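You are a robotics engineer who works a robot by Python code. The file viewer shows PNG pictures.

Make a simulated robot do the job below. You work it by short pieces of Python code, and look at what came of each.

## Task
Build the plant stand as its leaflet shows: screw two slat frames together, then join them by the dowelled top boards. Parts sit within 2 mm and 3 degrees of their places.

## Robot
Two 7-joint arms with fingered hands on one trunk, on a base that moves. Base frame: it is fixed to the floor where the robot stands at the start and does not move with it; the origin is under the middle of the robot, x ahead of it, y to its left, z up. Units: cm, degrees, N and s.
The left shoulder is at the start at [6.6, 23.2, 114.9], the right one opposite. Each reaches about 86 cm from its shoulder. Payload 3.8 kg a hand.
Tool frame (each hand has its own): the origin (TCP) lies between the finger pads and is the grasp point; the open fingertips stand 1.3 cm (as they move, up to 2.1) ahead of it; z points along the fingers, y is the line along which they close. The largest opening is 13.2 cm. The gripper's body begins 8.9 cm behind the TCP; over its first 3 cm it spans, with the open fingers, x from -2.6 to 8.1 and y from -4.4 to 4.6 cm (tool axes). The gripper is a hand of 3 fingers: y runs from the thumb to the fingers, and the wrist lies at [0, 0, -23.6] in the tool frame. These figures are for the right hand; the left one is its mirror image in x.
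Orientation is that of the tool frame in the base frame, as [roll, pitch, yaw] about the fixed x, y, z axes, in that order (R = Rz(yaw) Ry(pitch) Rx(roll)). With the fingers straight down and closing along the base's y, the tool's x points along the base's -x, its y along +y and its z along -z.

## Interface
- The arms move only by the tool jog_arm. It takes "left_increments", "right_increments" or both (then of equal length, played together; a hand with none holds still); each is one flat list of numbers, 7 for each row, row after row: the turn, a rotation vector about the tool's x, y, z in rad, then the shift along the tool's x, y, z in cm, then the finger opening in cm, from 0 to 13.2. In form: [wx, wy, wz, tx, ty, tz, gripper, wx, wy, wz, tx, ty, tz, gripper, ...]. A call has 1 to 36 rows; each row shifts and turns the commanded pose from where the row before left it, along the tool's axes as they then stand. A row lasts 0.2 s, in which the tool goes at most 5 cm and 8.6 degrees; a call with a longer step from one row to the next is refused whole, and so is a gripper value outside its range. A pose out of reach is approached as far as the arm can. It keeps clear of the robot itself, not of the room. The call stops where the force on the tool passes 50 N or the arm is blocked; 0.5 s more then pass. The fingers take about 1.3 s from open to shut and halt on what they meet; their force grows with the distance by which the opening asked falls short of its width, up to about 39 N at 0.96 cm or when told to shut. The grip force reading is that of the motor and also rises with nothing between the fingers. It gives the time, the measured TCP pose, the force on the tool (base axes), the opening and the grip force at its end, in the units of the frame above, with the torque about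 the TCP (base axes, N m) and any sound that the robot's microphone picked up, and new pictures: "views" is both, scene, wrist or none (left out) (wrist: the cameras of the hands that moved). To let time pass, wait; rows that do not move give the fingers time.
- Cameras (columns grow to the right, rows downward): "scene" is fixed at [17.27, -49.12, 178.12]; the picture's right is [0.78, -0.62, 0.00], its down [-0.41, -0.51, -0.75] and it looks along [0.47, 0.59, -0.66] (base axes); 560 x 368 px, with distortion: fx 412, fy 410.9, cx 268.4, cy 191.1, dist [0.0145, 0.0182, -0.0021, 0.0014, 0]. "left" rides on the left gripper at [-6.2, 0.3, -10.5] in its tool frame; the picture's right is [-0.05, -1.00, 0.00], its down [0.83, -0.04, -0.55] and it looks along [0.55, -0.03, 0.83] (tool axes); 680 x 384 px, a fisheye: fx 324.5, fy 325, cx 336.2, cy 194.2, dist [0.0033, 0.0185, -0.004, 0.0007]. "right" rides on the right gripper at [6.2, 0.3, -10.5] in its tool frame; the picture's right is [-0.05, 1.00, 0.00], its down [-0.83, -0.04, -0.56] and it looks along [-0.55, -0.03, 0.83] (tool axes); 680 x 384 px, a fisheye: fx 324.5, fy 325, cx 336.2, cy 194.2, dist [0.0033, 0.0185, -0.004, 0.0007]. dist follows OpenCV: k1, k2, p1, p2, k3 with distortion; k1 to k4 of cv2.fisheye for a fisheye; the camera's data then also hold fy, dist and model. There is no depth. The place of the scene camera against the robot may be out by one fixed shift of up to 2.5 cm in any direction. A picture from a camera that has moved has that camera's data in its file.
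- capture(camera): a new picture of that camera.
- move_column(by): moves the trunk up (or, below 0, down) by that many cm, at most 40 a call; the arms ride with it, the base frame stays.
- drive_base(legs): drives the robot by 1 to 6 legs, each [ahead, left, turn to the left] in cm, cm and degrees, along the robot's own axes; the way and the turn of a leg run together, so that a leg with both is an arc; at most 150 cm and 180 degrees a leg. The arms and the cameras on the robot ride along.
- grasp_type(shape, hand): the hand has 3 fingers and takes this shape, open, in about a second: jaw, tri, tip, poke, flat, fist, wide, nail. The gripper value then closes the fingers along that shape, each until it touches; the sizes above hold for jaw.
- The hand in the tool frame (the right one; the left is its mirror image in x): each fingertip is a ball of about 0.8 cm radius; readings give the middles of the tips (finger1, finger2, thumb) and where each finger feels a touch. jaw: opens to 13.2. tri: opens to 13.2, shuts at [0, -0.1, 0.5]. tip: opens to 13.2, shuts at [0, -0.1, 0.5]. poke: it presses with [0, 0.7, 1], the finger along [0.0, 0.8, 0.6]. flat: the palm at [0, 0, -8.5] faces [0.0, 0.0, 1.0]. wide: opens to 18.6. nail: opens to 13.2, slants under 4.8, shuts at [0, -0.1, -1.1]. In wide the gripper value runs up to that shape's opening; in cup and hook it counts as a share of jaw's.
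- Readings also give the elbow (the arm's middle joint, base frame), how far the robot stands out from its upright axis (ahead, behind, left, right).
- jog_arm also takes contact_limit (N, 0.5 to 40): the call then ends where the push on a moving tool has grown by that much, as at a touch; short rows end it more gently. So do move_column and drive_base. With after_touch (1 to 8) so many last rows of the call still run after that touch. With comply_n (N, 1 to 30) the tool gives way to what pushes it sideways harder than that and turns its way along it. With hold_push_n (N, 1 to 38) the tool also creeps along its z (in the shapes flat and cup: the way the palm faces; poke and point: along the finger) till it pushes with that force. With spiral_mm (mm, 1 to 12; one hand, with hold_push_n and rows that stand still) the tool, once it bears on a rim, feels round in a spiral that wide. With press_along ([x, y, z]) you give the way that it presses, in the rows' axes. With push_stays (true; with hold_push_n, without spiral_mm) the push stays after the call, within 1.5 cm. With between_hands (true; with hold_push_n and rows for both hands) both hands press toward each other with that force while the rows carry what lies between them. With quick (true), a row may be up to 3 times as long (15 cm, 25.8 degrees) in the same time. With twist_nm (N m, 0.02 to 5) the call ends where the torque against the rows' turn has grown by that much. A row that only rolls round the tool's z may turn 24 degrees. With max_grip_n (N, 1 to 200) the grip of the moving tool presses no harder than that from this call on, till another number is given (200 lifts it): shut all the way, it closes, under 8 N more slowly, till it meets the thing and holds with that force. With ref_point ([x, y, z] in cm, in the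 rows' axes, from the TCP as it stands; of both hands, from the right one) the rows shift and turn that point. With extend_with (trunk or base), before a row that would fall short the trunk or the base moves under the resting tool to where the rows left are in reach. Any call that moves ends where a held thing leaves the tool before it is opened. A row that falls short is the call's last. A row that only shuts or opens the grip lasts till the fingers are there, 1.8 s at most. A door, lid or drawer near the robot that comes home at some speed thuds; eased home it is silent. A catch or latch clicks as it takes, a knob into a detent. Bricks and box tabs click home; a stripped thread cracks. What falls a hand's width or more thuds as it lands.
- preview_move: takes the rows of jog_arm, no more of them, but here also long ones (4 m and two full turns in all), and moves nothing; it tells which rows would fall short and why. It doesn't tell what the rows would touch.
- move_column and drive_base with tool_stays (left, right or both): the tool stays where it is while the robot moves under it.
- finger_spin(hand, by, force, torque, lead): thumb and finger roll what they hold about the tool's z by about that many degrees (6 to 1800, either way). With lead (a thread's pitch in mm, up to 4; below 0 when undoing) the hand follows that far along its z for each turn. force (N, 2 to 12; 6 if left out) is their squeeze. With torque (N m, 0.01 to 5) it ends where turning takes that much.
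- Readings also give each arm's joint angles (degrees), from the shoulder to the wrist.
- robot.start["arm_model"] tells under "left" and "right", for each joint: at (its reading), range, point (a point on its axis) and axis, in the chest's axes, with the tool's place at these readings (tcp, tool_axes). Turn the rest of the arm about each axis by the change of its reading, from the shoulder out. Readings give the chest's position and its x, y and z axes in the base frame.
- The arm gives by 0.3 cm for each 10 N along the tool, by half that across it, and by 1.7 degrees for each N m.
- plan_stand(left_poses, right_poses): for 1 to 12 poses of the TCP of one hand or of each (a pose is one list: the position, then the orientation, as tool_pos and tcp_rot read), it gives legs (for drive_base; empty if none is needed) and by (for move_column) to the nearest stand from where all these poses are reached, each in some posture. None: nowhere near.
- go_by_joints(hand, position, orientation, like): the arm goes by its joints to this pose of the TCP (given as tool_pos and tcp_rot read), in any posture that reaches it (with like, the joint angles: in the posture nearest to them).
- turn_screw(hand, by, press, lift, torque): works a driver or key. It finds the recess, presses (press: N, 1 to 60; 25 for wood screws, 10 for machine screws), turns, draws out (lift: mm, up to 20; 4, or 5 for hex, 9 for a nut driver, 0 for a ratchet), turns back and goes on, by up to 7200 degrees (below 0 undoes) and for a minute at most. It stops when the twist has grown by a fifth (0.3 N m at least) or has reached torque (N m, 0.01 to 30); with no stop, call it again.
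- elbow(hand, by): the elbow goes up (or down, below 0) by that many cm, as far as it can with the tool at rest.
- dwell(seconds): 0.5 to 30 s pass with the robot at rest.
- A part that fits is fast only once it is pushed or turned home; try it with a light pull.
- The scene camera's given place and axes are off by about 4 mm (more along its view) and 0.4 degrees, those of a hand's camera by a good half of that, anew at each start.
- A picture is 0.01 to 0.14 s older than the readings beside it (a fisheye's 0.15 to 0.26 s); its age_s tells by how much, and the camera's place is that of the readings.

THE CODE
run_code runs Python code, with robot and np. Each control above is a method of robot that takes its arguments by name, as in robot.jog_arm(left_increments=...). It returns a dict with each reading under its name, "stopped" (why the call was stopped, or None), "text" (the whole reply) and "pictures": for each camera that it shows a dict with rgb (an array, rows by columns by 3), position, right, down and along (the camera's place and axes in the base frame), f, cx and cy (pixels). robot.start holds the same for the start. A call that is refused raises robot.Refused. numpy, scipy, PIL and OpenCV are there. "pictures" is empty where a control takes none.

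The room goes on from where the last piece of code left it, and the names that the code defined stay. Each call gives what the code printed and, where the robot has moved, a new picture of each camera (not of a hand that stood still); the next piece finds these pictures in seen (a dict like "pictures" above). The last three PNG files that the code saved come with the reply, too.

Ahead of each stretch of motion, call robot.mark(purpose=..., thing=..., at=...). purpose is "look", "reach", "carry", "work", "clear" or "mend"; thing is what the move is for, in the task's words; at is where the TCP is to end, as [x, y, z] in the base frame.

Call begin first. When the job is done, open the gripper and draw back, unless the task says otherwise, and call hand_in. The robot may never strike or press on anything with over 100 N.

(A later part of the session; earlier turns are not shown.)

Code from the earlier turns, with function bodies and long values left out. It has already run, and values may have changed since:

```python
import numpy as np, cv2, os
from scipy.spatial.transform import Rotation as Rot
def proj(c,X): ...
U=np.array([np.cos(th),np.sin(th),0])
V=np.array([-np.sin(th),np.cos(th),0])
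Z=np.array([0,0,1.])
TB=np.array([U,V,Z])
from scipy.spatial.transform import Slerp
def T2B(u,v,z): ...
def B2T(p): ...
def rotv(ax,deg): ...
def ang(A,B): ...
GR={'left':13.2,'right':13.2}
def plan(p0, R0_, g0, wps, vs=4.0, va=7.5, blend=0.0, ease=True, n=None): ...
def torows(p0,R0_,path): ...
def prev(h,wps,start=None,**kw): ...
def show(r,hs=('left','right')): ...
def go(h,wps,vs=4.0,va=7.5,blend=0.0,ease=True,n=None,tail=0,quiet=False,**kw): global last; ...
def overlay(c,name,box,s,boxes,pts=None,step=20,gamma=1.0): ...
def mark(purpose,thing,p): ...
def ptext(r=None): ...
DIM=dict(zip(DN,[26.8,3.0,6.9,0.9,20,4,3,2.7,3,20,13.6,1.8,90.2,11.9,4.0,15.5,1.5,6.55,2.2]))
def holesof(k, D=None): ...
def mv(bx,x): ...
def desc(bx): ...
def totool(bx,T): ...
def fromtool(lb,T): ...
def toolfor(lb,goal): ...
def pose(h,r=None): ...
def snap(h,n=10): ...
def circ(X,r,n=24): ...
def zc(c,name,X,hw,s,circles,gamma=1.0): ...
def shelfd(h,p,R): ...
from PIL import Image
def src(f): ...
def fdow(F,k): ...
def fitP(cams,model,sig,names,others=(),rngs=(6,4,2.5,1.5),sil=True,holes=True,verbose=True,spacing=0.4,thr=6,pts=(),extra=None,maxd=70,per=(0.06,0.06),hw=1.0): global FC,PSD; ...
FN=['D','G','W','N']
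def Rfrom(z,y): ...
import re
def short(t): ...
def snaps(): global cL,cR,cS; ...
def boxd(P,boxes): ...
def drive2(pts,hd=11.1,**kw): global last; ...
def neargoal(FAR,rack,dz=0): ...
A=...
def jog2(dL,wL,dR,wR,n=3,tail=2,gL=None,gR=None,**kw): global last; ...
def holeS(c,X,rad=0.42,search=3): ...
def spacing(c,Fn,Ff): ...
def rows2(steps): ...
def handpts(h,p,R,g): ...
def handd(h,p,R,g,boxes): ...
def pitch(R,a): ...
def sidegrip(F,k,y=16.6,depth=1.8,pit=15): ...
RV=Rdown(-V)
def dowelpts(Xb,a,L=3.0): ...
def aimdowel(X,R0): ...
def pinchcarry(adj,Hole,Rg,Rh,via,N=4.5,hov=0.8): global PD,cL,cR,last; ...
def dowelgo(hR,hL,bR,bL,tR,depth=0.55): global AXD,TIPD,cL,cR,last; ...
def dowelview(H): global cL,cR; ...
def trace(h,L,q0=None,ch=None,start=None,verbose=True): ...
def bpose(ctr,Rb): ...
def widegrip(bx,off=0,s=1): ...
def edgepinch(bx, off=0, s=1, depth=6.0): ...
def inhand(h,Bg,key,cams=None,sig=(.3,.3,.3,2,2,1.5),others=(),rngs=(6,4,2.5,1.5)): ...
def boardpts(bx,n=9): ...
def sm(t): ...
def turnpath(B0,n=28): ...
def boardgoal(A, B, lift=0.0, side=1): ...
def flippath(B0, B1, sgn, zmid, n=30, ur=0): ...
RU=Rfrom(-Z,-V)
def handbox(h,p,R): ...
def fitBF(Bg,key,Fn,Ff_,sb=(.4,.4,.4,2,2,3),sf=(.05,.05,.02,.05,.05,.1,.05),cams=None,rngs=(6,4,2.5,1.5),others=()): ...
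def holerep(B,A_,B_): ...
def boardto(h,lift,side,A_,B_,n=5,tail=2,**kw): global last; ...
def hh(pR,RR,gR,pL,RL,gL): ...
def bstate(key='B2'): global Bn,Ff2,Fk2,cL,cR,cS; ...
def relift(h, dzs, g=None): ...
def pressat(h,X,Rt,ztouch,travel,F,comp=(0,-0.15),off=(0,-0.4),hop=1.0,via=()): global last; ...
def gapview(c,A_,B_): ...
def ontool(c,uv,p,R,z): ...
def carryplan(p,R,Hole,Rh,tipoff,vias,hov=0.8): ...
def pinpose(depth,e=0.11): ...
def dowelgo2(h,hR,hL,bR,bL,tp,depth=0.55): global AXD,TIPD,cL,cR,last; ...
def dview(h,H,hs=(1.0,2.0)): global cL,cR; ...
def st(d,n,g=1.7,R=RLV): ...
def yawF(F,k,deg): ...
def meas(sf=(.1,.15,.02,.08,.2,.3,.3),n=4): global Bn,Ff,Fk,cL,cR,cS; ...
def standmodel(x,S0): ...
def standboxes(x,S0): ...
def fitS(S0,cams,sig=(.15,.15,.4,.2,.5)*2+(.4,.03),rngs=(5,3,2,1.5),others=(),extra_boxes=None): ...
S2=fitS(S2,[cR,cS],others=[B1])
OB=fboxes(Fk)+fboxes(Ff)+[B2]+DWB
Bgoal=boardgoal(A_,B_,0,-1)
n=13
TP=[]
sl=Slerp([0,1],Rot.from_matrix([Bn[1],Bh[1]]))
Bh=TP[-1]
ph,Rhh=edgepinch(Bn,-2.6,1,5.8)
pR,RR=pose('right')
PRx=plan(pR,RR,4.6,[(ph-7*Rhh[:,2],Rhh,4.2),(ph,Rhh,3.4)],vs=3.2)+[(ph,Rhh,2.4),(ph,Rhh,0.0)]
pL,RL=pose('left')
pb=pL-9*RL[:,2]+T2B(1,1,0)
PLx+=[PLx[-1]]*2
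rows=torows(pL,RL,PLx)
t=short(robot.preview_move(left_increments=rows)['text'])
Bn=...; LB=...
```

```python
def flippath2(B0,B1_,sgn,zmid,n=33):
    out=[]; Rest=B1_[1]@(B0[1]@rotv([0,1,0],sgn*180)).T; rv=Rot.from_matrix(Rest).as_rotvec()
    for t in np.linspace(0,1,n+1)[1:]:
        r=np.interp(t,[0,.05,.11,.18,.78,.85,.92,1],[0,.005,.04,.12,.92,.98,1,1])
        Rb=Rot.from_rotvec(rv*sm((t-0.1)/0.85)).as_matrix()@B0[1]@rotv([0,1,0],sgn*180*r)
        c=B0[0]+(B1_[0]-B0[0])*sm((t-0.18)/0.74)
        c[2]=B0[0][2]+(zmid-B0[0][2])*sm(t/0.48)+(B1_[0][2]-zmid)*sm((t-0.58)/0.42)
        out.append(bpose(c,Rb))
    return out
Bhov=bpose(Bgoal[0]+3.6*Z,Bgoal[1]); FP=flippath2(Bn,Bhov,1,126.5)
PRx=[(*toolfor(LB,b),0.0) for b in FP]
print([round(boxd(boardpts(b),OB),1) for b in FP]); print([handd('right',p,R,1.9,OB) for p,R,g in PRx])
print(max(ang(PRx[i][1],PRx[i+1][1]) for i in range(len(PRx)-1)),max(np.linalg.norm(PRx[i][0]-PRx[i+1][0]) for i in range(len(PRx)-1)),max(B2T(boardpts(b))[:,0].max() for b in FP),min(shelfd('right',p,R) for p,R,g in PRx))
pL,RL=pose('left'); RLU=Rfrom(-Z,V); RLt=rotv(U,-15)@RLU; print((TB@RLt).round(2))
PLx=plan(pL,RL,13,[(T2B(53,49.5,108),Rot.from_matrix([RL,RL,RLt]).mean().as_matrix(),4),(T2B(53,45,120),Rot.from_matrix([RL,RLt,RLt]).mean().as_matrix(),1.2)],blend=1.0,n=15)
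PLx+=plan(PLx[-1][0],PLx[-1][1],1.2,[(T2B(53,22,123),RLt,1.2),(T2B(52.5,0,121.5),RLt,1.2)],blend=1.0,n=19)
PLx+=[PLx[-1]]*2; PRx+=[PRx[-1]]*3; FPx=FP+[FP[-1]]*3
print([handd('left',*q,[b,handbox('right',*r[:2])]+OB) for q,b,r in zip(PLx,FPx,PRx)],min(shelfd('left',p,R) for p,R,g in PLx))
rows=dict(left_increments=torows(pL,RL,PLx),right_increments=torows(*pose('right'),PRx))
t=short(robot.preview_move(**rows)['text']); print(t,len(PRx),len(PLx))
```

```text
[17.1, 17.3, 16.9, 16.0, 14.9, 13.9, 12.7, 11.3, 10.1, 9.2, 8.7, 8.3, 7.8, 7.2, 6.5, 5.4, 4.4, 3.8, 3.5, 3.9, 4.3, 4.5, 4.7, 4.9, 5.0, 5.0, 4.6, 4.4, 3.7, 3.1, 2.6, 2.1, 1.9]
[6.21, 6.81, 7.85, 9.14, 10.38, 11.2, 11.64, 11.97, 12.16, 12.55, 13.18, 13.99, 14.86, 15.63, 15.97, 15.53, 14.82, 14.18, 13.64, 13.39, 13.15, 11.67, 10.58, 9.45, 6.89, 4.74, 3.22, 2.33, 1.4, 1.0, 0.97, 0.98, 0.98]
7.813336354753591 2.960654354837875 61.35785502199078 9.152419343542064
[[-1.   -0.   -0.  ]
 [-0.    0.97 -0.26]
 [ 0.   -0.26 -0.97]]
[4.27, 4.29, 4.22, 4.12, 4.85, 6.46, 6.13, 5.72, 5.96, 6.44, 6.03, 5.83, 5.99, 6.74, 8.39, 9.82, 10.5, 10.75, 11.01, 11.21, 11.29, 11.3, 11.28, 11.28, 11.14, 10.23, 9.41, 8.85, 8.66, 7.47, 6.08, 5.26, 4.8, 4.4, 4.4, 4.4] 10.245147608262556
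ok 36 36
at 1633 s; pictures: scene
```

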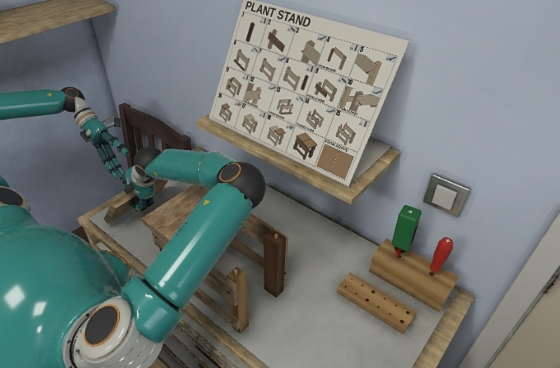

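```python
mark('carry','top board',PRx[-1][0])
last=robot.jog_arm(**rows); GR['left']=1.2; show(last); ptext(); print(last['right_fingertips'],last['left_fingertips'])
cR=snap('right',4); cL=snap('left',4); cS=snap('scene',4)
def fitSB(S0,Bg,cams,sb=(.4,.4,.4,2,2,3),sig=(.08,.08,.15,.1,.1)*2+(.2,.02),rngs=(6,4,2.5,1.5)):
    x=fitP(cams,lambda x:[mv(Bg,x[:6])]+standboxes(x[6:],S0),list(sb)+list(sig),['B1*','B2*']+FN*2,rngs=rngs,per=(0.08,0.08))
    S=S0+x[6:]; Fn,Fr,Bf_=standmodel(0,S); B=mv(Bg,x[:6]); holerep(B,fdow(Fn,'G'),fdow(Fr,'D')); print('near',S[:5],'far',S[5:10],S[10:]); return S,B
S3,Bn=fitSB(S2,fromtool(LB,pose('right')),[cR,cL,cS]); LB=totool(Bn,pose('right')); print(LB[0],LB[1].round(3))
overlay(dict(FC[1],rgb=cL['rgb']),'a.png',(0,0,680,384),2,[Bn]+standboxes(0,S3))
```

```text
left T [ 52.44  -0.01 121.42] rot [-165.1, 0.1, -168.9] F [0.0, -0.6, 0.5] w 1.3 gf 0.0 J [139.6, 27.0, -63.1, 70.4, -62.1, 96.6, -6.5]
right T [ 52.08  -7.93 114.78] rot [89.7, 0.8, -167.0] F [-0.1, -0.5, -3.4] w 1.88 gf 39.2 J [104.1, 108.3, -95.6, 111.2, 17.9, 70.2, 71.7]
right_touch: [[1.05, 0.9, 0.41], [-1.17, 0.91, 0.5], [0.04, -0.8, 0.22]]
stops so far: 2, the hardest at 83 N
[[1.18, 1.39, 0.42], [-1.18, 1.45, 0.44], [-0.05, -1.45, 0.29]] [[-1.17, 1.35, 0.5], [1.24, 1.48, 0.57], [0.02, -1.47, 0.41]]
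fit [('right', 311, 0.13, 0.98), ('left', 150, 0.19, 0.91), ('scene', 568, 0.16, 0.92)] holes []
 x [ 0.17 -0.17  0.09 -1.24 -1.69  0.95  0.02  0.02  0.06  0.1  -0.02 -0.02  0.06  0.14  0.13 -0.11  0.03  0.  ] sd [0.04 0.04 0.03 0.17 0.12 0.11 0.03 0.04 0.05 0.07 0.08 0.03 0.04 0.06 0.07 0.07 0.19 0.02] cam [ 0.13  0.02  0.05 -0.15 -0.02 -0.08  0.03 -0.05  0.2  -0.02 -0.05 -0.12  0.   -0.   -0.    0.    0.   -0.01]
ctr [ 49.55  -6.58 114.73] rpy [-178.78    1.82 -178.88] hole-dowel near [ 0.13 -0.21  3.55] far [0.26 0.03 3.97] spacing 12.85
near [43.03  0.71  0.08  0.01  0.22] far [55.97  0.65 -0.23 -0.07 -0.  ] [-0.36 90.24]
[ 2.38 -0.02  1.45] [[ 1.   -0.01 -0.02]
 [-0.02 -0.03 -1.  ]
 [ 0.01  1.   -0.03]]
at 1640 s; pictures: scene, right, left, a.png
```

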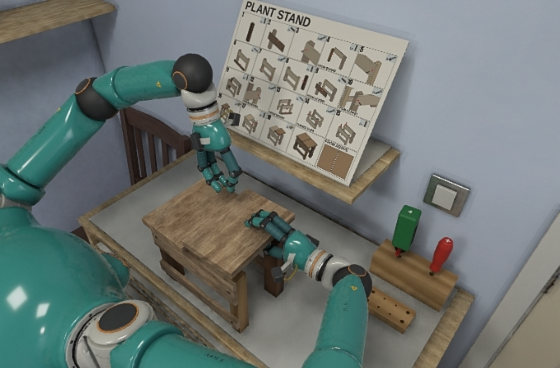

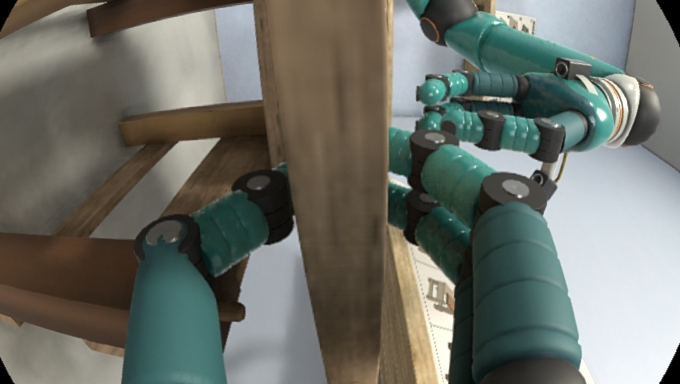

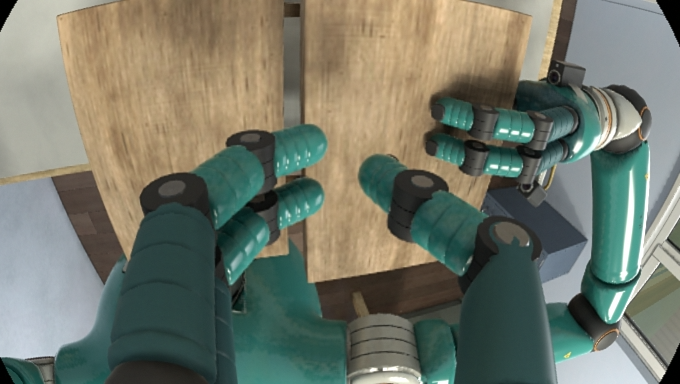

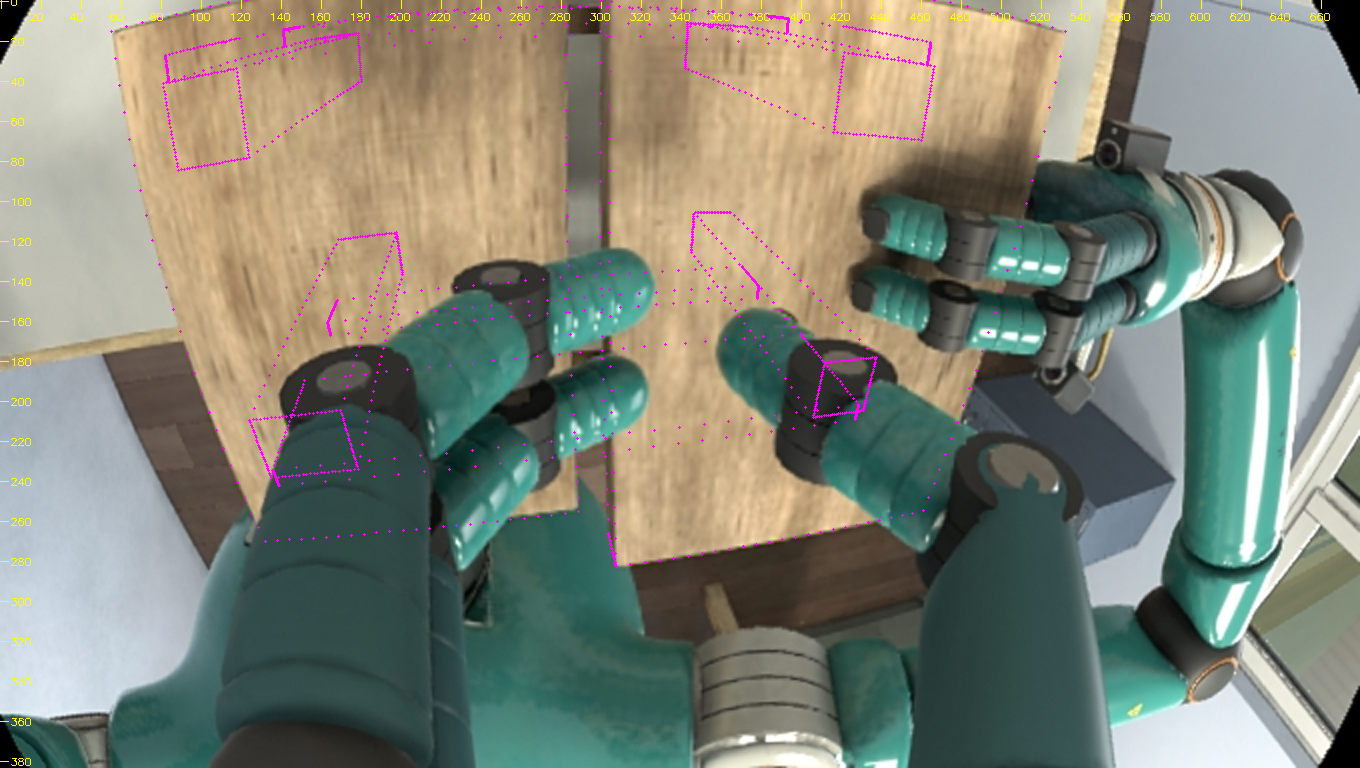

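```python
Fk,Ff,B2=standmodel(0,S3); A_,B_=fdow(Fk,'G'),fdow(Ff,'D')
mark('carry','top board',toolfor(LB,boardgoal(A_,B_,0,-1))[0])
boardto('right',1.35,-1,A_,B_,n=6)
cR=snap('right',6); cL=snap('left',6); cS=snap('scene',6)
S3,Bn=fitSB(S3,fromtool(LB,pose('right')),[cR,cL,cS],sb=(.2,.2,.2,1,1,1),sig=(.06,.06,.1,.1,.1)*2+(.2,.02)); LB=totool(Bn,pose('right'))
Fk,Ff,B2=standmodel(0,S3); A_,B_=fdow(Fk,'G'),fdow(Ff,'D')
H=Bn[0]+holesof('B1')@Bn[1].T; H=H[np.argsort(H@U)]
zc(dict(FC[0],rgb=cR['rgb']),'a.png',B_+0.8*Z,36,12,[(circ(B_,0.4),(255,0,0)),(circ(B_+1.0*Z,0.29),(255,255,0)),(circ(H[1],0.41),(0,255,255))],gamma=0.6)
overlay(dict(FC[2],rgb=cS['rgb']),'b.png',(130,165,310,345),6,[Bn]+standboxes(0,S3))
```

```text
right T [ 51.85  -8.01 112.32] rot [88.3, -0.8, -168.2] F [-0.6, -1.1, -2.6] w 1.88 gf 39.0 J [100.8, 107.6, -97.5, 112.3, 19.8, 69.5, 67.2]
fit [('right', 361, 0.15, 0.95), ('left', 150, 0.18, 0.95), ('scene', 533, 0.17, 0.91)] holes []
 x [-0.06 -0.01  0.21 -0.8   0.07  0.02 -0.02 -0.01 -0.01  0.   -0.01 -0.03  0.01 -0.01  0.03 -0.14  0.07 -0.01] sd [0.04 0.03 0.02 0.16 0.07 0.11 0.03 0.03 0.05 0.07 0.08 0.03 0.03 0.05 0.07 0.07 0.19 0.02] cam [ 0.27  0.03  0.14 -0.06  0.05 -0.11  0.06 -0.02  0.11 -0.05  0.07  0.02  0.    0.    0.   -0.    0.   -0.  ]
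ctr [ 49.33  -6.53 112.53] rpy [-179.37    0.15  179.91] hole-dowel near [-0.2  -0.01  1.5 ] far [-0.06 -0.01  1.53] spacing 12.85
near [43.01  0.7   0.07  0.01  0.21] far [55.94  0.66 -0.24 -0.04 -0.15] [-0.29 90.23]
at 1642 s; pictures: scene, right, a.png, b.png
```

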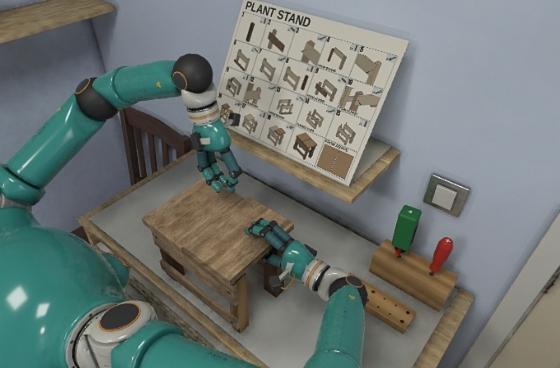

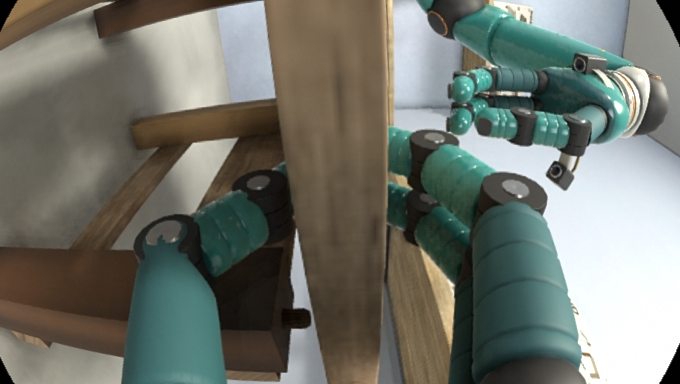

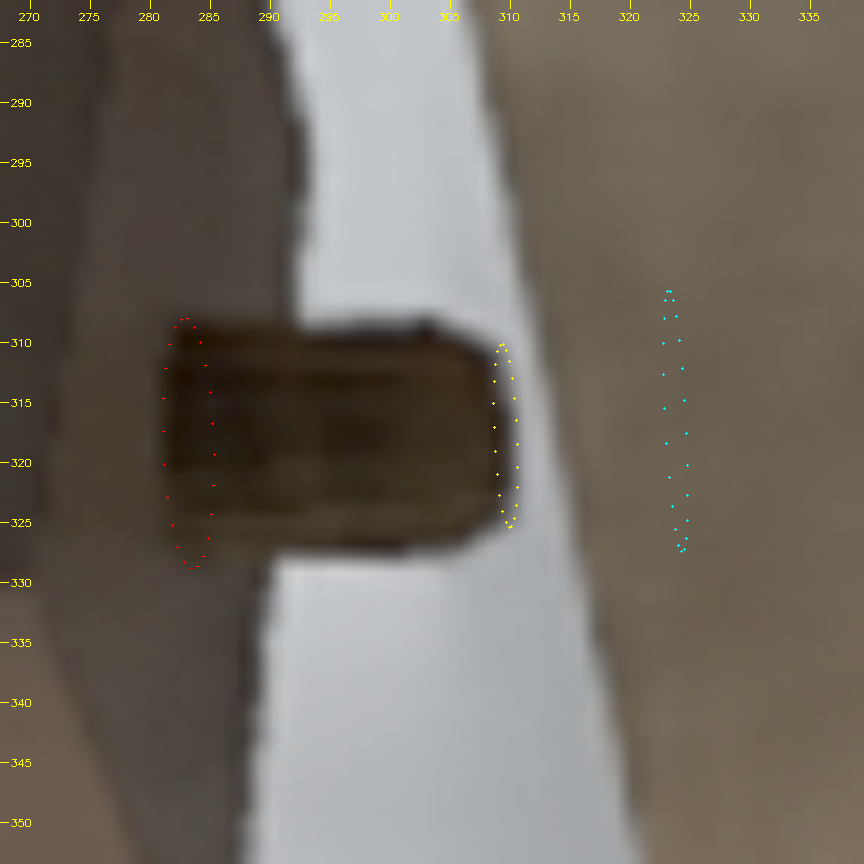

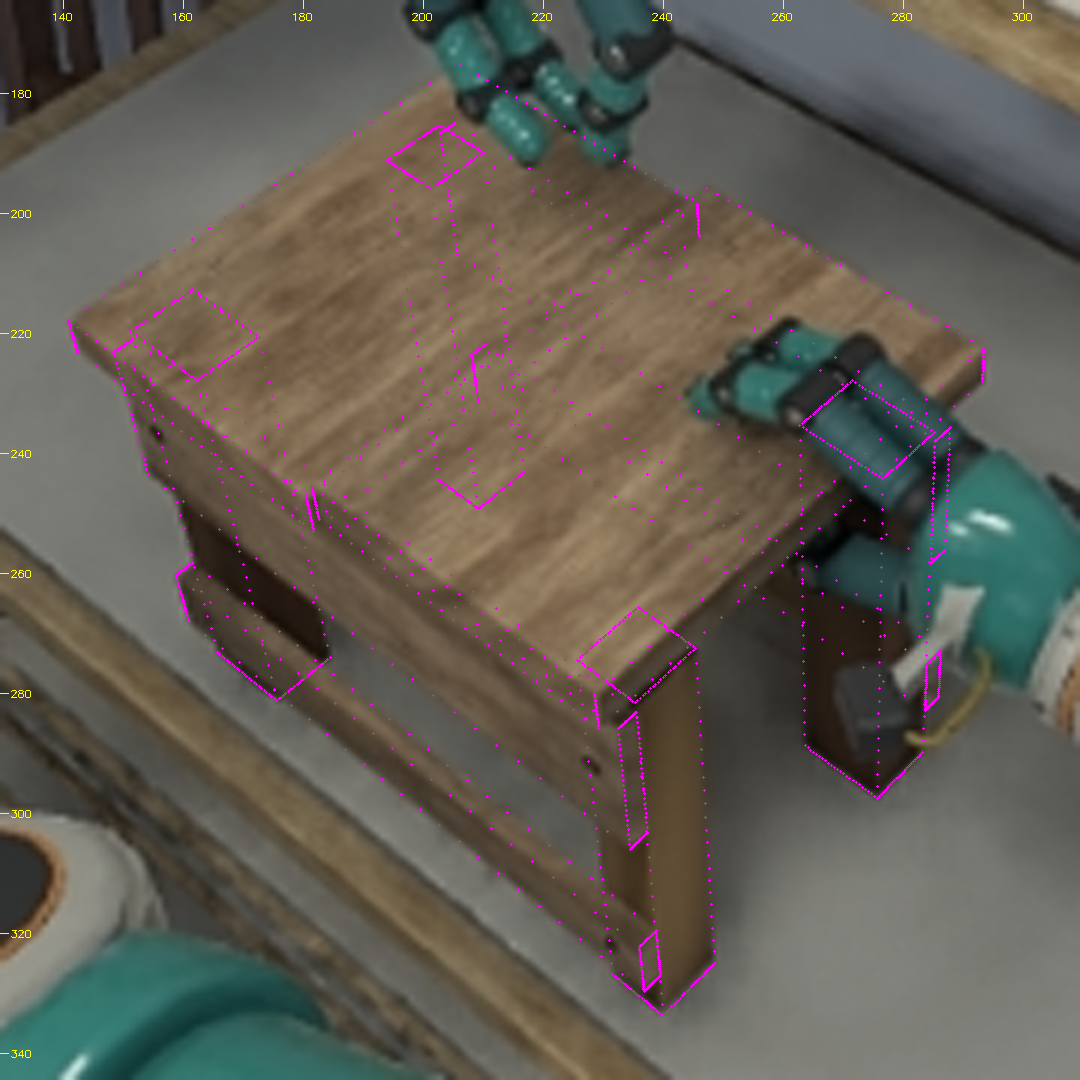

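```python
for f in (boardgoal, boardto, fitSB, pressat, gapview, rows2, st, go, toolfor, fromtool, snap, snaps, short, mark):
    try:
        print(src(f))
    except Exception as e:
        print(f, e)
print(pose('right')); print(pose('left'))
print(A_,B_)
```

```text
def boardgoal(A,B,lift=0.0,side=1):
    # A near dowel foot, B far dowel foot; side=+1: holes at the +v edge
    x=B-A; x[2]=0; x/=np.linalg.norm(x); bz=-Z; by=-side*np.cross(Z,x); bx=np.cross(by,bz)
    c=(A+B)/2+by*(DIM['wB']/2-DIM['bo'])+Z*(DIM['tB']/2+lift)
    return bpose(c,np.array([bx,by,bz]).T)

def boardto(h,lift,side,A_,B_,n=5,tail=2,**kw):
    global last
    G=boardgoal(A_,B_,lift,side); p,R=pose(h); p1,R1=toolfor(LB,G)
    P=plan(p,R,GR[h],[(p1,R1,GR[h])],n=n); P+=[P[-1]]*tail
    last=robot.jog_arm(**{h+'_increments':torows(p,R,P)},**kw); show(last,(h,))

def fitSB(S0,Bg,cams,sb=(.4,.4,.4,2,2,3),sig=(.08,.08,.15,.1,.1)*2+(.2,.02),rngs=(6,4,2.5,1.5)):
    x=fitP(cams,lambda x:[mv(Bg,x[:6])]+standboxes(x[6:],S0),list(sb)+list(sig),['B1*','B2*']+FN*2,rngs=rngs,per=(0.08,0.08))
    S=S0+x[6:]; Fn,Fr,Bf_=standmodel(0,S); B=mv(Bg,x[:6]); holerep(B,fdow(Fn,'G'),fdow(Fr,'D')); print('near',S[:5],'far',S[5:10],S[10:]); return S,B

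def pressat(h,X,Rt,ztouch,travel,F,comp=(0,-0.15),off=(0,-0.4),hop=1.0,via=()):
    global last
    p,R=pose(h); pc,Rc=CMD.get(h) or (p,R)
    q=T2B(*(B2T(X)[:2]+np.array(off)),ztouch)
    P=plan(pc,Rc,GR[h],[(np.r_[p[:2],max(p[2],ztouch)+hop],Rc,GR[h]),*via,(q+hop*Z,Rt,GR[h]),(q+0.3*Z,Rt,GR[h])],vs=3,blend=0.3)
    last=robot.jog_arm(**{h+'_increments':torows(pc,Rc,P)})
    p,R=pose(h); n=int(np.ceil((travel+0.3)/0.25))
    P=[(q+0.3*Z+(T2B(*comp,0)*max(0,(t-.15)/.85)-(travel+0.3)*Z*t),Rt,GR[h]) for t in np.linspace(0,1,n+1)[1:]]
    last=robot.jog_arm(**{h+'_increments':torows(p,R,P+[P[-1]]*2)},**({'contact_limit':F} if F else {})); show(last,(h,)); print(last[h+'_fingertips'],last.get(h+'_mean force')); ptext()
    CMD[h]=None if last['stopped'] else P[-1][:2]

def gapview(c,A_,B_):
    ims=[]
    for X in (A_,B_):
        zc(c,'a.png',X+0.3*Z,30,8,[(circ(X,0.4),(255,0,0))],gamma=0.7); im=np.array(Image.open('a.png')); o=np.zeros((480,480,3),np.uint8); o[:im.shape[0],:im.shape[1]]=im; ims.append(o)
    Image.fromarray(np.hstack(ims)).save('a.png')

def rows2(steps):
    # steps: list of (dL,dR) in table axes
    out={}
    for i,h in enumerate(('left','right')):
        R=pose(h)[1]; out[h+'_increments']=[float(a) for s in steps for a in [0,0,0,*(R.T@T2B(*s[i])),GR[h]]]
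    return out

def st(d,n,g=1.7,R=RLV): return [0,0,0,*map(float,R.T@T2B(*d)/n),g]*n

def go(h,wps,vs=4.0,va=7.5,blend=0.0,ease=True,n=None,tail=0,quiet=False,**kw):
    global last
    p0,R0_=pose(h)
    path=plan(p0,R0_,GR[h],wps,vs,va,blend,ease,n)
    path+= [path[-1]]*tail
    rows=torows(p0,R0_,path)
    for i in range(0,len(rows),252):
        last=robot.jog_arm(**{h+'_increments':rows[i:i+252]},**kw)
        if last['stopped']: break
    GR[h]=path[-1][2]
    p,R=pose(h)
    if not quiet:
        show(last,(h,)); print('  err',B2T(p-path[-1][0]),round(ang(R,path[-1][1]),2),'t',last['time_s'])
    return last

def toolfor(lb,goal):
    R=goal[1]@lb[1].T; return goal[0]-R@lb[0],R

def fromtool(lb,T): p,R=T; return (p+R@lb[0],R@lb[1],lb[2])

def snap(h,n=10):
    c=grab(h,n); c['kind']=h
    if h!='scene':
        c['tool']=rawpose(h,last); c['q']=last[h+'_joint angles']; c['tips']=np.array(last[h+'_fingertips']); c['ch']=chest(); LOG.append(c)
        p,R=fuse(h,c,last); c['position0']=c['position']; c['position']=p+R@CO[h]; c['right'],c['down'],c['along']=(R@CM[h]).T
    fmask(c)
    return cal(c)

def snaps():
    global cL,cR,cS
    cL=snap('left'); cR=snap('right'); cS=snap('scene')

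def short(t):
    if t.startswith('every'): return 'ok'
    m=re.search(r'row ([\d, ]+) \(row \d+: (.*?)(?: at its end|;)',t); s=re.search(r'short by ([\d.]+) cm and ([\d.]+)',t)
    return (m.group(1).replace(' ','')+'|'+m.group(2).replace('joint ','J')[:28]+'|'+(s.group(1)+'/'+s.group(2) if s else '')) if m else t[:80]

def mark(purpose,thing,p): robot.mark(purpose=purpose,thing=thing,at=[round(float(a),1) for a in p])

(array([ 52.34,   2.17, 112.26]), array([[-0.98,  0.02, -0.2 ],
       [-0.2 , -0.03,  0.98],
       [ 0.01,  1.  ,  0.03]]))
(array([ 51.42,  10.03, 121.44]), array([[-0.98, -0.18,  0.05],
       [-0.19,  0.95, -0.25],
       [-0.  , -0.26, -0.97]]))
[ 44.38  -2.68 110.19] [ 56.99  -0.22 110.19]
at 1642 s; pictures: none, as the robot has not moved
```

```python
p,R=pose('right')
P=[(*toolfor(LB,boardgoal(A_,B_,l,-1)),0.0) for l in (1.35,1.25,1.15,1.05,0.95,0.85,0.75,0.65,0.55,0.5)]
print(GR, [np.round(B2T(q[0]),2) for q in P[:2]], B2T(p), ang(R,P[0][1]))
mark('carry','second top board',P[-1][0])
last=robot.jog_arm(right_increments=torows(p,R,P+[P[-1]]),contact_limit=5); show(last,('right',)); ptext()
snaps()
S4,Bn=fitSB(S3,fromtool(LB,pose('right')),[cR,cL,cS])
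```

```text
{'left': 1.2, 'right': 0.0} [array([ 51.91,  -7.94, 112.12]), array([ 51.91,  -7.94, 112.02])] [ 51.78  -7.94 112.26] 0.6473046181821053
STOPPED stopped in row 11 (right hand): the force on the tool changed by as much as was asked; the commanded pose now lies on the row's line, as far along as the tool got
right T [ 51.95  -7.99 111.53] rot [87.9, -1.2, -168.1] F [0.6, -1.0, 1.1] w 1.88 gf 38.9 J [99.6, 106.8, -98.0, 111.9, 20.4, 69.8, 65.6]
right_touch: [[1.1, 0.93, 0.38], [-1.11, 0.97, 0.32], [-0.02, -0.81, 0.2]]
stops so far: 2, the hardest at 83 N
stopped in row 11 (right hand): the force on the tool changed by as much as was asked; the commanded pose now lies on the row's line, as far along as the tool got
fit [('right', 340, 0.15, 0.96), ('left', 144, 0.21, 0.84), ('scene', 528, 0.17, 0.92)] holes []
 x [ 0.02 -0.1  -0.07 -0.17  0.03 -0.26 -0.03  0.01 -0.04  0.03 -0.05  0.04  0.01  0.26  0.05  0.03  0.03 -0.  ] sd [0.04 0.04 0.03 0.17 0.07 0.12 0.03 0.04 0.05 0.07 0.08 0.03 0.04 0.06 0.07 0.07 0.19 0.02] cam [ 0.12  0.02  0.14 -0.12  0.14 -0.04 -0.01 -0.01  0.11 -0.07  0.13  0.06  0.    0.01 -0.01 -0.01 -0.   -0.  ]
ctr [ 49.45  -6.69 111.73] rpy [-179.61   -0.23  179.73] hole-dowel near [-0.07 -0.17  0.73] far [-0.07 -0.2   0.68] spacing 12.99
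near [42.98  0.71  0.03  0.04  0.16] far [55.98  0.67  0.02  0.01 -0.11] [-0.26 90.23]
at 1645 s; pictures: scene, right
```

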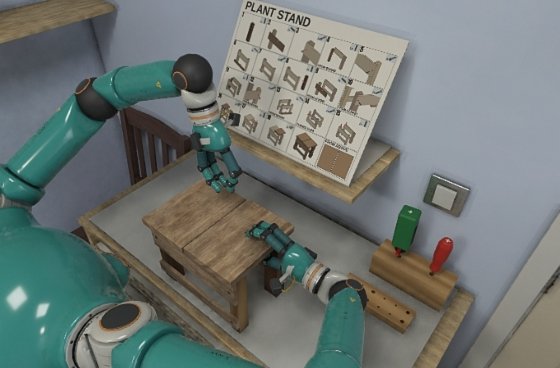

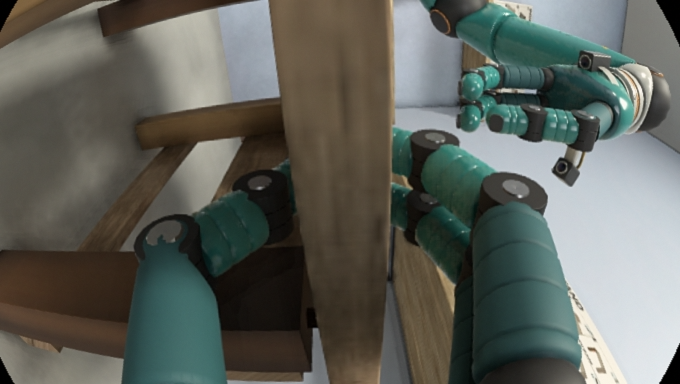

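```python
gapview(cR,A_,B_)
Image.fromarray(cL['rgb']).save('l.png')
print(desc(Bn) if callable(desc) else '')
print(B2T(fromtool(LB,pose('right'))[0]))
```

```text
Traceback (most recent call last):
  File "code475", line 1, in <module>
    gapview(cR,A_,B_)
    ~~~~~~~^^^^^^^^^^
  File "code416", line 15, in gapview
    zc(c,'a.png',X+0.3*Z,30,8,[(circ(X,0.4),(255,0,0))],gamma=0.7); im=np.array(Image.open('a.png')); o=np.zeros((480,480,3),np.uint8); o[:im.shape[0],:im.shape[1]]=im; ims.append(o)
                                                                                                                                        ~^^^^^^^^^^^^^^^^^^^^^^^^^^^
ValueError: could not broadcast input array from shape (2432,480,3) into shape (480,480,3)
at 1645 s; pictures: none, as the robot has not moved
```

```python
print(proj(cR,A_), proj(cR,B_))
zc(cR,'a.png',A_+0.3*Z,40,8,[(circ(A_,0.4),(255,0,0))],gamma=0.7)
Image.fromarray(cL['rgb']).save('l.png')
print(B2T(fromtool(LB,pose('right'))[0]))
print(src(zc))
```

```text
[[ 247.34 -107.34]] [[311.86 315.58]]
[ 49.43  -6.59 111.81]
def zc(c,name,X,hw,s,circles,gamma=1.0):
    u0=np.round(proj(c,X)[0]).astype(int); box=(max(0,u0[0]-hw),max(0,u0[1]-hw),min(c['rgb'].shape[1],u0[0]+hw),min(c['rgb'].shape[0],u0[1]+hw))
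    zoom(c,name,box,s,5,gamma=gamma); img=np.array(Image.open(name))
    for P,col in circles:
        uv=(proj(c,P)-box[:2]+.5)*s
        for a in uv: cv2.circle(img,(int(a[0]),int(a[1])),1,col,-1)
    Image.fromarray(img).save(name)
at 1645 s; pictures: l.png
```

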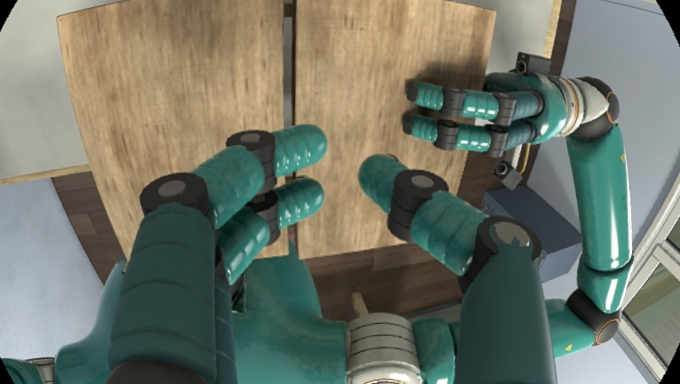

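```python
zc(cR,'a.png',B_+0.3*Z,40,8,[(circ(B_,0.4),(255,0,0))],gamma=0.6)
print(np.round(B2T(cR['position']),2))
import inspect
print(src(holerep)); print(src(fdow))
```

```text
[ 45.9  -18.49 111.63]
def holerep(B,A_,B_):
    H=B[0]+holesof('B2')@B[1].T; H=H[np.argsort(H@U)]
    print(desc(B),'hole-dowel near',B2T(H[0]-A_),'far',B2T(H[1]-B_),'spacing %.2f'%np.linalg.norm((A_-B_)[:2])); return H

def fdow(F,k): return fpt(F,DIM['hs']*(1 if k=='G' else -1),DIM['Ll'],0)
at 1645 s; pictures: a.png
```

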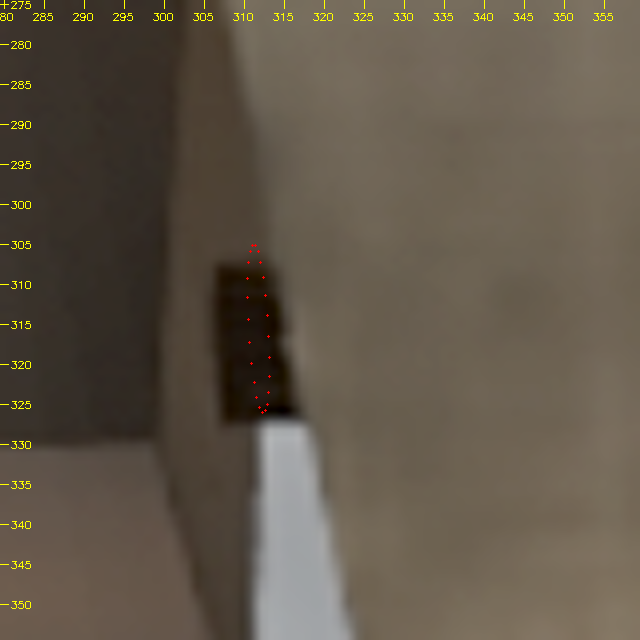

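```python
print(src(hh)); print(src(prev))
print(last['left_fingertips'], last['left_gripper'] if 'left_gripper' in last else [k for k in last.keys()])
pR,RR=pose('right')
top=Bn[0][2]+DIM['tB']/2; print('top',top)
for u in (45.5,46,46.5,47):
    q=T2B(u,-11.4,top+1.4); print(u, hh(pR,RR,1.9,q,RLU,1.2))
pL,RL=pose('left')
q=T2B(46.0,-11.4,top+1.4)
W=[(q+3*Z,RLU,1.2),(q-1.5*Z,RLU,1.2)]
print(prev('left',W))
```

```text
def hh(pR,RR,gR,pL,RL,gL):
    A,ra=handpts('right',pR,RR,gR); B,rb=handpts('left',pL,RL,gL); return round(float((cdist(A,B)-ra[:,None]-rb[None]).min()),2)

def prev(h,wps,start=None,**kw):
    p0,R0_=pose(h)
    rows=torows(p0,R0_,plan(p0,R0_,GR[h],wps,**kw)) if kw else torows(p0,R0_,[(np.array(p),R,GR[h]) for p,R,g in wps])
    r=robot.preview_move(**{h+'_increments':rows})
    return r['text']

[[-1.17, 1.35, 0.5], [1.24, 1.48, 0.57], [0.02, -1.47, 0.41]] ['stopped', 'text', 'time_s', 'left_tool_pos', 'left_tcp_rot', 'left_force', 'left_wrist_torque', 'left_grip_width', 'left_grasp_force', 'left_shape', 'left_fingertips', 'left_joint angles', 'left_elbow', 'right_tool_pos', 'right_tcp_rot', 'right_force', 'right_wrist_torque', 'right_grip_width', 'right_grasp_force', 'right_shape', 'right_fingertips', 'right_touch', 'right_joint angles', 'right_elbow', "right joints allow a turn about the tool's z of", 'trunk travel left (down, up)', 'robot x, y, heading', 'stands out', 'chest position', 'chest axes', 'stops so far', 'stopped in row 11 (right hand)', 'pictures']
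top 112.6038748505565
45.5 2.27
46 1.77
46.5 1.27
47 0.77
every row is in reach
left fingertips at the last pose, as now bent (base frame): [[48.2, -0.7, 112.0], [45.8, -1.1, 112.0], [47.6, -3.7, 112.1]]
at 1645 s; pictures: scene
```

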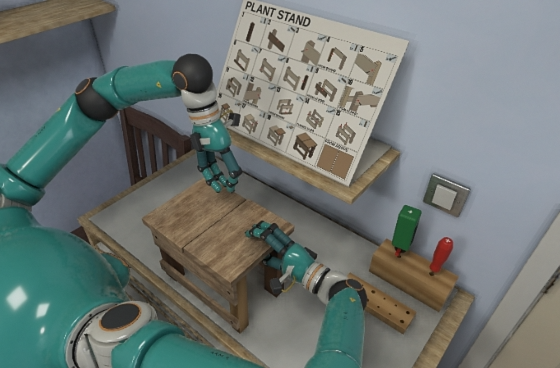

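```python
q=T2B(46.1,-11.3,top+1.4)
W=[(T2B(46.6,-9.0,118.0),RLU,0.6),(q+1.6*Z,RLU,0.6),(q+0.5*Z,RLU,0.6)]
P=plan(pL,RL,GR['left'],W,vs=3,blend=0.5)
print([hh(pR,RR,1.9,p_,R_,1.0) for p_,R_,g_ in P])
assert min(hh(pR,RR,1.9,p_,R_,1.0) for p_,R_,g_ in P)>1.2
mark('reach','second top board',q+0.5*Z)
go('left',W,vs=3,blend=0.5,tail=1); print(last['left_fingertips']); print(last['right_force'])
```

```text
[7.56, 5.93, 4.41, 3.09, 2.57, 1.76, 1.71]
left T [ 46.   -11.15 114.49] rot [-179.8, -0.2, -169.0] F [0.4, 0.1, 0.4] w 0.63 gf 0.0 J [148.7, -2.9, -69.4, 42.0, -63.1, 103.3, -8.1]
  err [-0.09  0.07 -0.03] 0.3 t 1646.6
[[-1.23, 1.06, 0.47], [1.16, 1.11, 0.49], [-0.03, -1.18, 0.43]]
[0.3, 0.0, 0.7]
at 1647 s; pictures: scene, left
```

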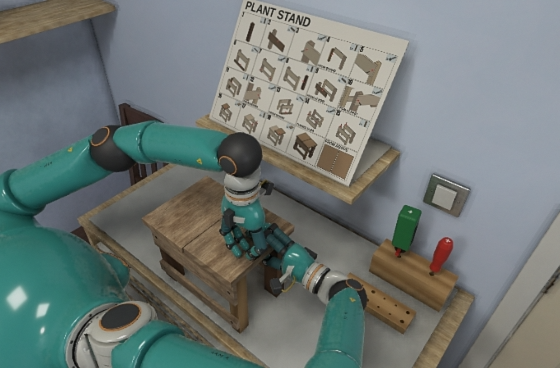

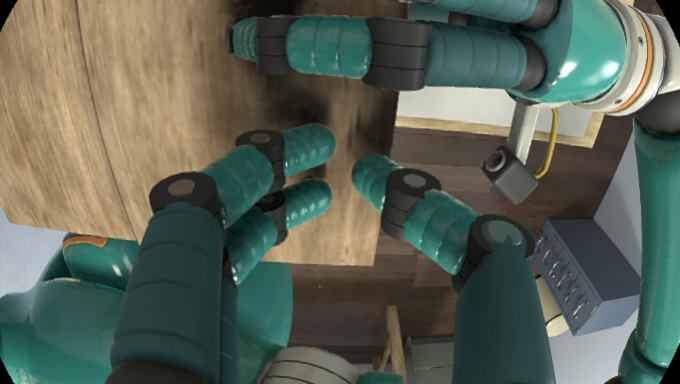

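```python
steps=[((0,-0.05,-0.27),(0,0,0))]*2+[((0,-0.03,-0.2),(0,0,-0.07))]*6+[((0,0,0),(0,0,0))]*2
mark('work','second top board',pose('left')[0]-1.74*Z)
last=robot.jog_arm(**rows2(steps),contact_limit=26); show(last,('left','right')); ptext()
snaps()
S4,Bn=fitSB(S3,mv(Bn,[0,0.05,-0.3,0,0,0]),[cR,cL,cS])
```

```text
left T [ 46.01 -11.39 113.55] rot [-179.6, 0.1, -169.0] F [0.3, 1.8, 18.2] w 0.7 gf 0.1 J [147.7, -2.8, -69.7, 43.6, -63.6, 101.9, -7.2]
right T [ 51.87  -8.03 111.15] rot [87.7, -1.1, -168.2] F [1.7, -1.9, 1.9] w 1.88 gf 39.0 J [99.2, 106.5, -98.2, 111.7, 20.5, 70.0, 64.8]
left_touch: [[-1.37, 0.9, 1.41], [0.95, 0.88, 1.41], [-0.23, -1.45, 1.38]]
right_touch: [[1.07, 0.89, 0.39], [-1.14, 1.01, 0.37], [-0.02, -0.93, 0.22]]
stops so far: 2, the hardest at 83 N
fit [('right', 303, 0.14, 0.97), ('left', 83, 0.14, 0.98), ('scene', 495, 0.17, 0.92)] holes []
 x [ 0.06 -0.01  0.11  0.11 -0.77  0.18 -0.01  0.01 -0.03 -0.03 -0.01  0.03  0.03  0.25  0.03 -0.08 -0.01 -0.01] sd [0.04 0.05 0.03 0.28 0.15 0.13 0.03 0.04 0.05 0.07 0.08 0.04 0.04 0.06 0.07 0.07 0.16 0.02] cam [ 0.16 -0.01  0.13 -0.1   0.09 -0.03  0.07  0.07  0.06 -0.01  0.05  0.1   0.01 -0.   -0.01 -0.    0.   -0.01]
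ctr [ 49.5   -6.64 111.54] rpy [-179.72    0.54  179.92] hole-dowel near [ 0.01 -0.13  0.45] far [ 0.03 -0.12  0.58] spacing 12.96
near [43.    0.71  0.04 -0.02  0.2 ] far [55.97  0.69  0.   -0.01 -0.23] [-0.3  90.22]
at 1649 s; pictures: scene, right, left
```

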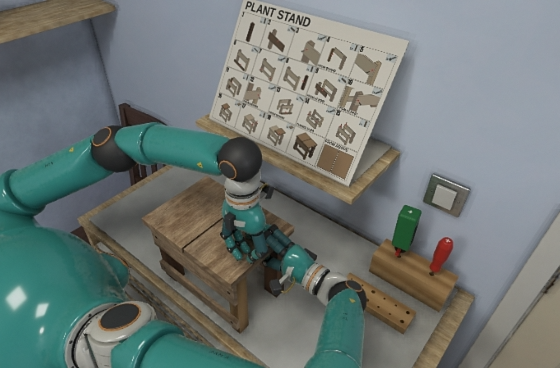

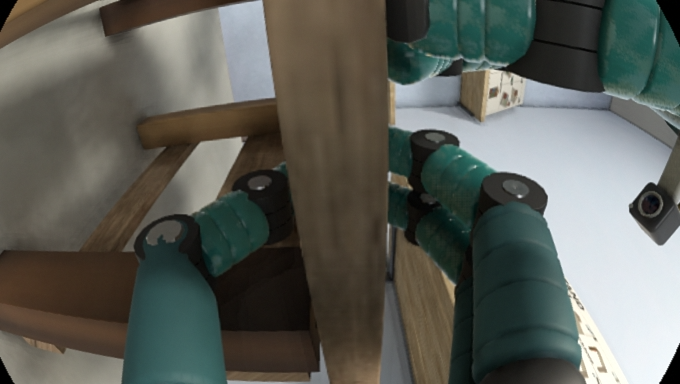

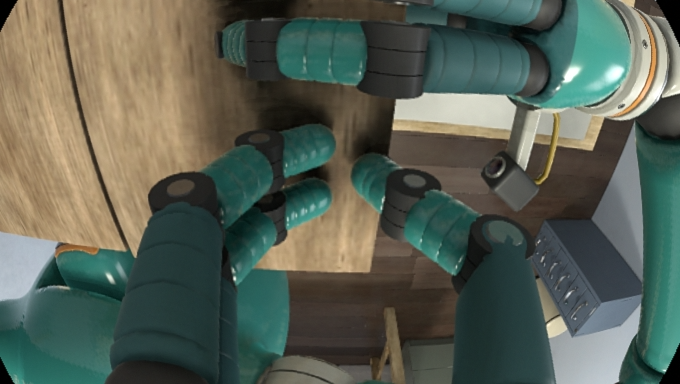

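```python
pL,RL=pose('left'); pR,RR=pose('right')
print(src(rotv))
top0=110.2+1.74
for tu,tv in ((0,0),(10,0),(15,0),(20,0),(0,10),(0,15),(0,20),(10,10),(15,10),(15,15),(20,15)):
    # tu: lean fingers toward -v ; tv: lean fingers toward +u
    Rt=rotv(-V*np.radians(tv))@rotv(-U*np.radians(tu))@RLU if True else None
    q=T2B(55.83,-11.5,top0+1.4)
    t=prev('left',[(pL+2*Z,RL,0.6),(q+2*Z,Rt,0.6),(q,Rt,0.6),(q-2.4*Z,Rt,0.6)])
    print(tu,tv,np.round(B2T(Rt[:,2]),2),short(t))
```

```text
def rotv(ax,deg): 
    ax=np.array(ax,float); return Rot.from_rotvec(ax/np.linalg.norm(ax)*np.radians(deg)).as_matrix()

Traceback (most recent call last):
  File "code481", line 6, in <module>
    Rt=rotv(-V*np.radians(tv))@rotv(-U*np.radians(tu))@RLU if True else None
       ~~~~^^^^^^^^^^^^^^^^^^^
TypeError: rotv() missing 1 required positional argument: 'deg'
at 1649 s; pictures: none, as the robot has not moved
```

```python
for tu,tv in ((0,0),(10,0),(15,0),(20,0),(0,10),(0,15),(0,20),(10,10),(15,10),(15,15),(20,15)):
    Rt=rotv(-V,tv)@rotv(-U,tu)@RLU
    q=T2B(55.83,-11.5,top0+1.4)
    t=prev('left',[(pL+2*Z,RL,0.6),(q+2*Z,Rt,0.6),(q,Rt,0.6),(q-2.4*Z,Rt,0.6)])
    print(tu,tv,np.round(B2T(Rt[:,2]),2),short(t))
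for nm,Rt in (('RU',RU),('RV',RV)):
    q=T2B(55.83,-11.3,top0+1.4)
    print(nm,np.round(TB.T@Rt if TB.shape==(3,3) else Rt,2).tolist())
```

```text
0 0 [ 0.  0. -1.] 2,3,4|the arm is stretched|5.9/0.0
10 0 [ 0.   -0.17 -0.98] ok
15 0 [-0.   -0.26 -0.97] ok
20 0 [ 0.   -0.34 -0.94] ok
0 10 [ 0.17 -0.   -0.98] 2|the arm is stretched|2.5/2.0
0 15 [ 0.26 -0.   -0.97] ok
0 20 [ 0.34  0.   -0.94] ok
10 10 [ 0.17 -0.17 -0.97] ok
15 10 [ 0.17 -0.26 -0.95] ok
15 15 [ 0.25 -0.26 -0.93] ok
20 15 [ 0.24 -0.34 -0.91] ok
RU [[0.93, 0.38, 0.0], [0.38, -0.93, 0.0], [0.0, 0.0, -1.0]]
RV [[0.38, -0.93, 0.0], [-0.93, -0.38, 0.0], [0.0, 0.0, -1.0]]
at 1649 s; pictures: scene
```

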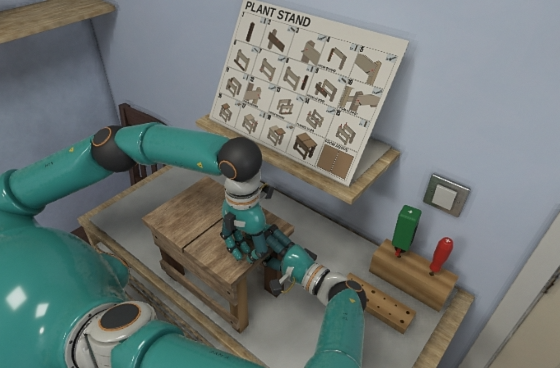

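```python
print(type(OB), len(OB))
try:
    for k,b in (OB.items() if isinstance(OB,dict) else enumerate(OB)):
        print(k, np.round(B2T(b[0]),1), np.round(b[2],1))
except Exception as e: print(e)
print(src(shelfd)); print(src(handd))
print(np.round(B2T(np.array(last['right_elbow'])),1))
q=T2B(55.83,-12.1,top0+1.6)
A,ra=handpts('left',q,RLt,0.6); print('shelf',min(shelfd(A)-ra) if hasattr(shelfd(A),'__len__') else shelfd(A))
print(short(prev('right',[(pR-9*V,RR,3.6),(T2B(47.8,-17.5,110.2),RR,3.6)])))
```

```text
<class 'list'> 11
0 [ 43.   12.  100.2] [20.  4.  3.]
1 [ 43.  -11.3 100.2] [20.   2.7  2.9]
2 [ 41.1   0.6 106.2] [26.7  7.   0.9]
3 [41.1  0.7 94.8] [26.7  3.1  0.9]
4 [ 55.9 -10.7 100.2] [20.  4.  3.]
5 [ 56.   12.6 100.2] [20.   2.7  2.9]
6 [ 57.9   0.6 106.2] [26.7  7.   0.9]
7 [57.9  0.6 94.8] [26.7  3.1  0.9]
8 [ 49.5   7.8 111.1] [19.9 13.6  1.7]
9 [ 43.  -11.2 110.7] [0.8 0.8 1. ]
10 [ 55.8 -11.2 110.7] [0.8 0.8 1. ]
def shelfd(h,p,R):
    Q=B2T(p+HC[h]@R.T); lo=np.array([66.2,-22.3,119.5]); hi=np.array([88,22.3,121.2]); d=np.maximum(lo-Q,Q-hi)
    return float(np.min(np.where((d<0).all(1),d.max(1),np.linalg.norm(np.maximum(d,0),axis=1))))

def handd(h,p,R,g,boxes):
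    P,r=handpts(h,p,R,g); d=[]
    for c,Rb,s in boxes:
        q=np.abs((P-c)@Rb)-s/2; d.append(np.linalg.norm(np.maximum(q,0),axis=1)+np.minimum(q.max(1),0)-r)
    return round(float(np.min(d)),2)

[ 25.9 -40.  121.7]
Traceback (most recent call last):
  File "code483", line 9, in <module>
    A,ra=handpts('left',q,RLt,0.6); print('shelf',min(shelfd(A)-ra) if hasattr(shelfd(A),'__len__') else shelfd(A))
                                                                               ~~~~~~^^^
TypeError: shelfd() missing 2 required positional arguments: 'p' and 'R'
at 1649 s; pictures: none, as the robot has not moved
```

```python
q=T2B(55.83,-12.1,top0+1.6)
print('shelf',shelfd('left',q,RLt),shelfd('left',q+2*Z,RLt))
print(short(prev('right',[(pR-9*V,RR,3.6),(T2B(47.8,-17.5,110.2),RR,3.6)])))
names=[k for k in globals() if re.search('hold|drv|driver|blk|block',k,re.I)]
print(names)
Image.fromarray(cS['rgb']).resize((1120,736),Image.LANCZOS).save('s.png')
for nm,X in (('w',T2B(47.8,-41,110)),('w0',T2B(51.9,-31.6,111)),('w1',T2B(51.9,-41,111))): print(nm,proj(cS,X)*2)
```

```text
shelf 2.3529419544990913 3.466009766142082
ok
['blockview', 'HOLD']
w [[757.65 694.27]]
w0 [[691.53 596.31]]
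w1 [[782.59 655.3 ]]
at 1649 s; pictures: scene, s.png
```

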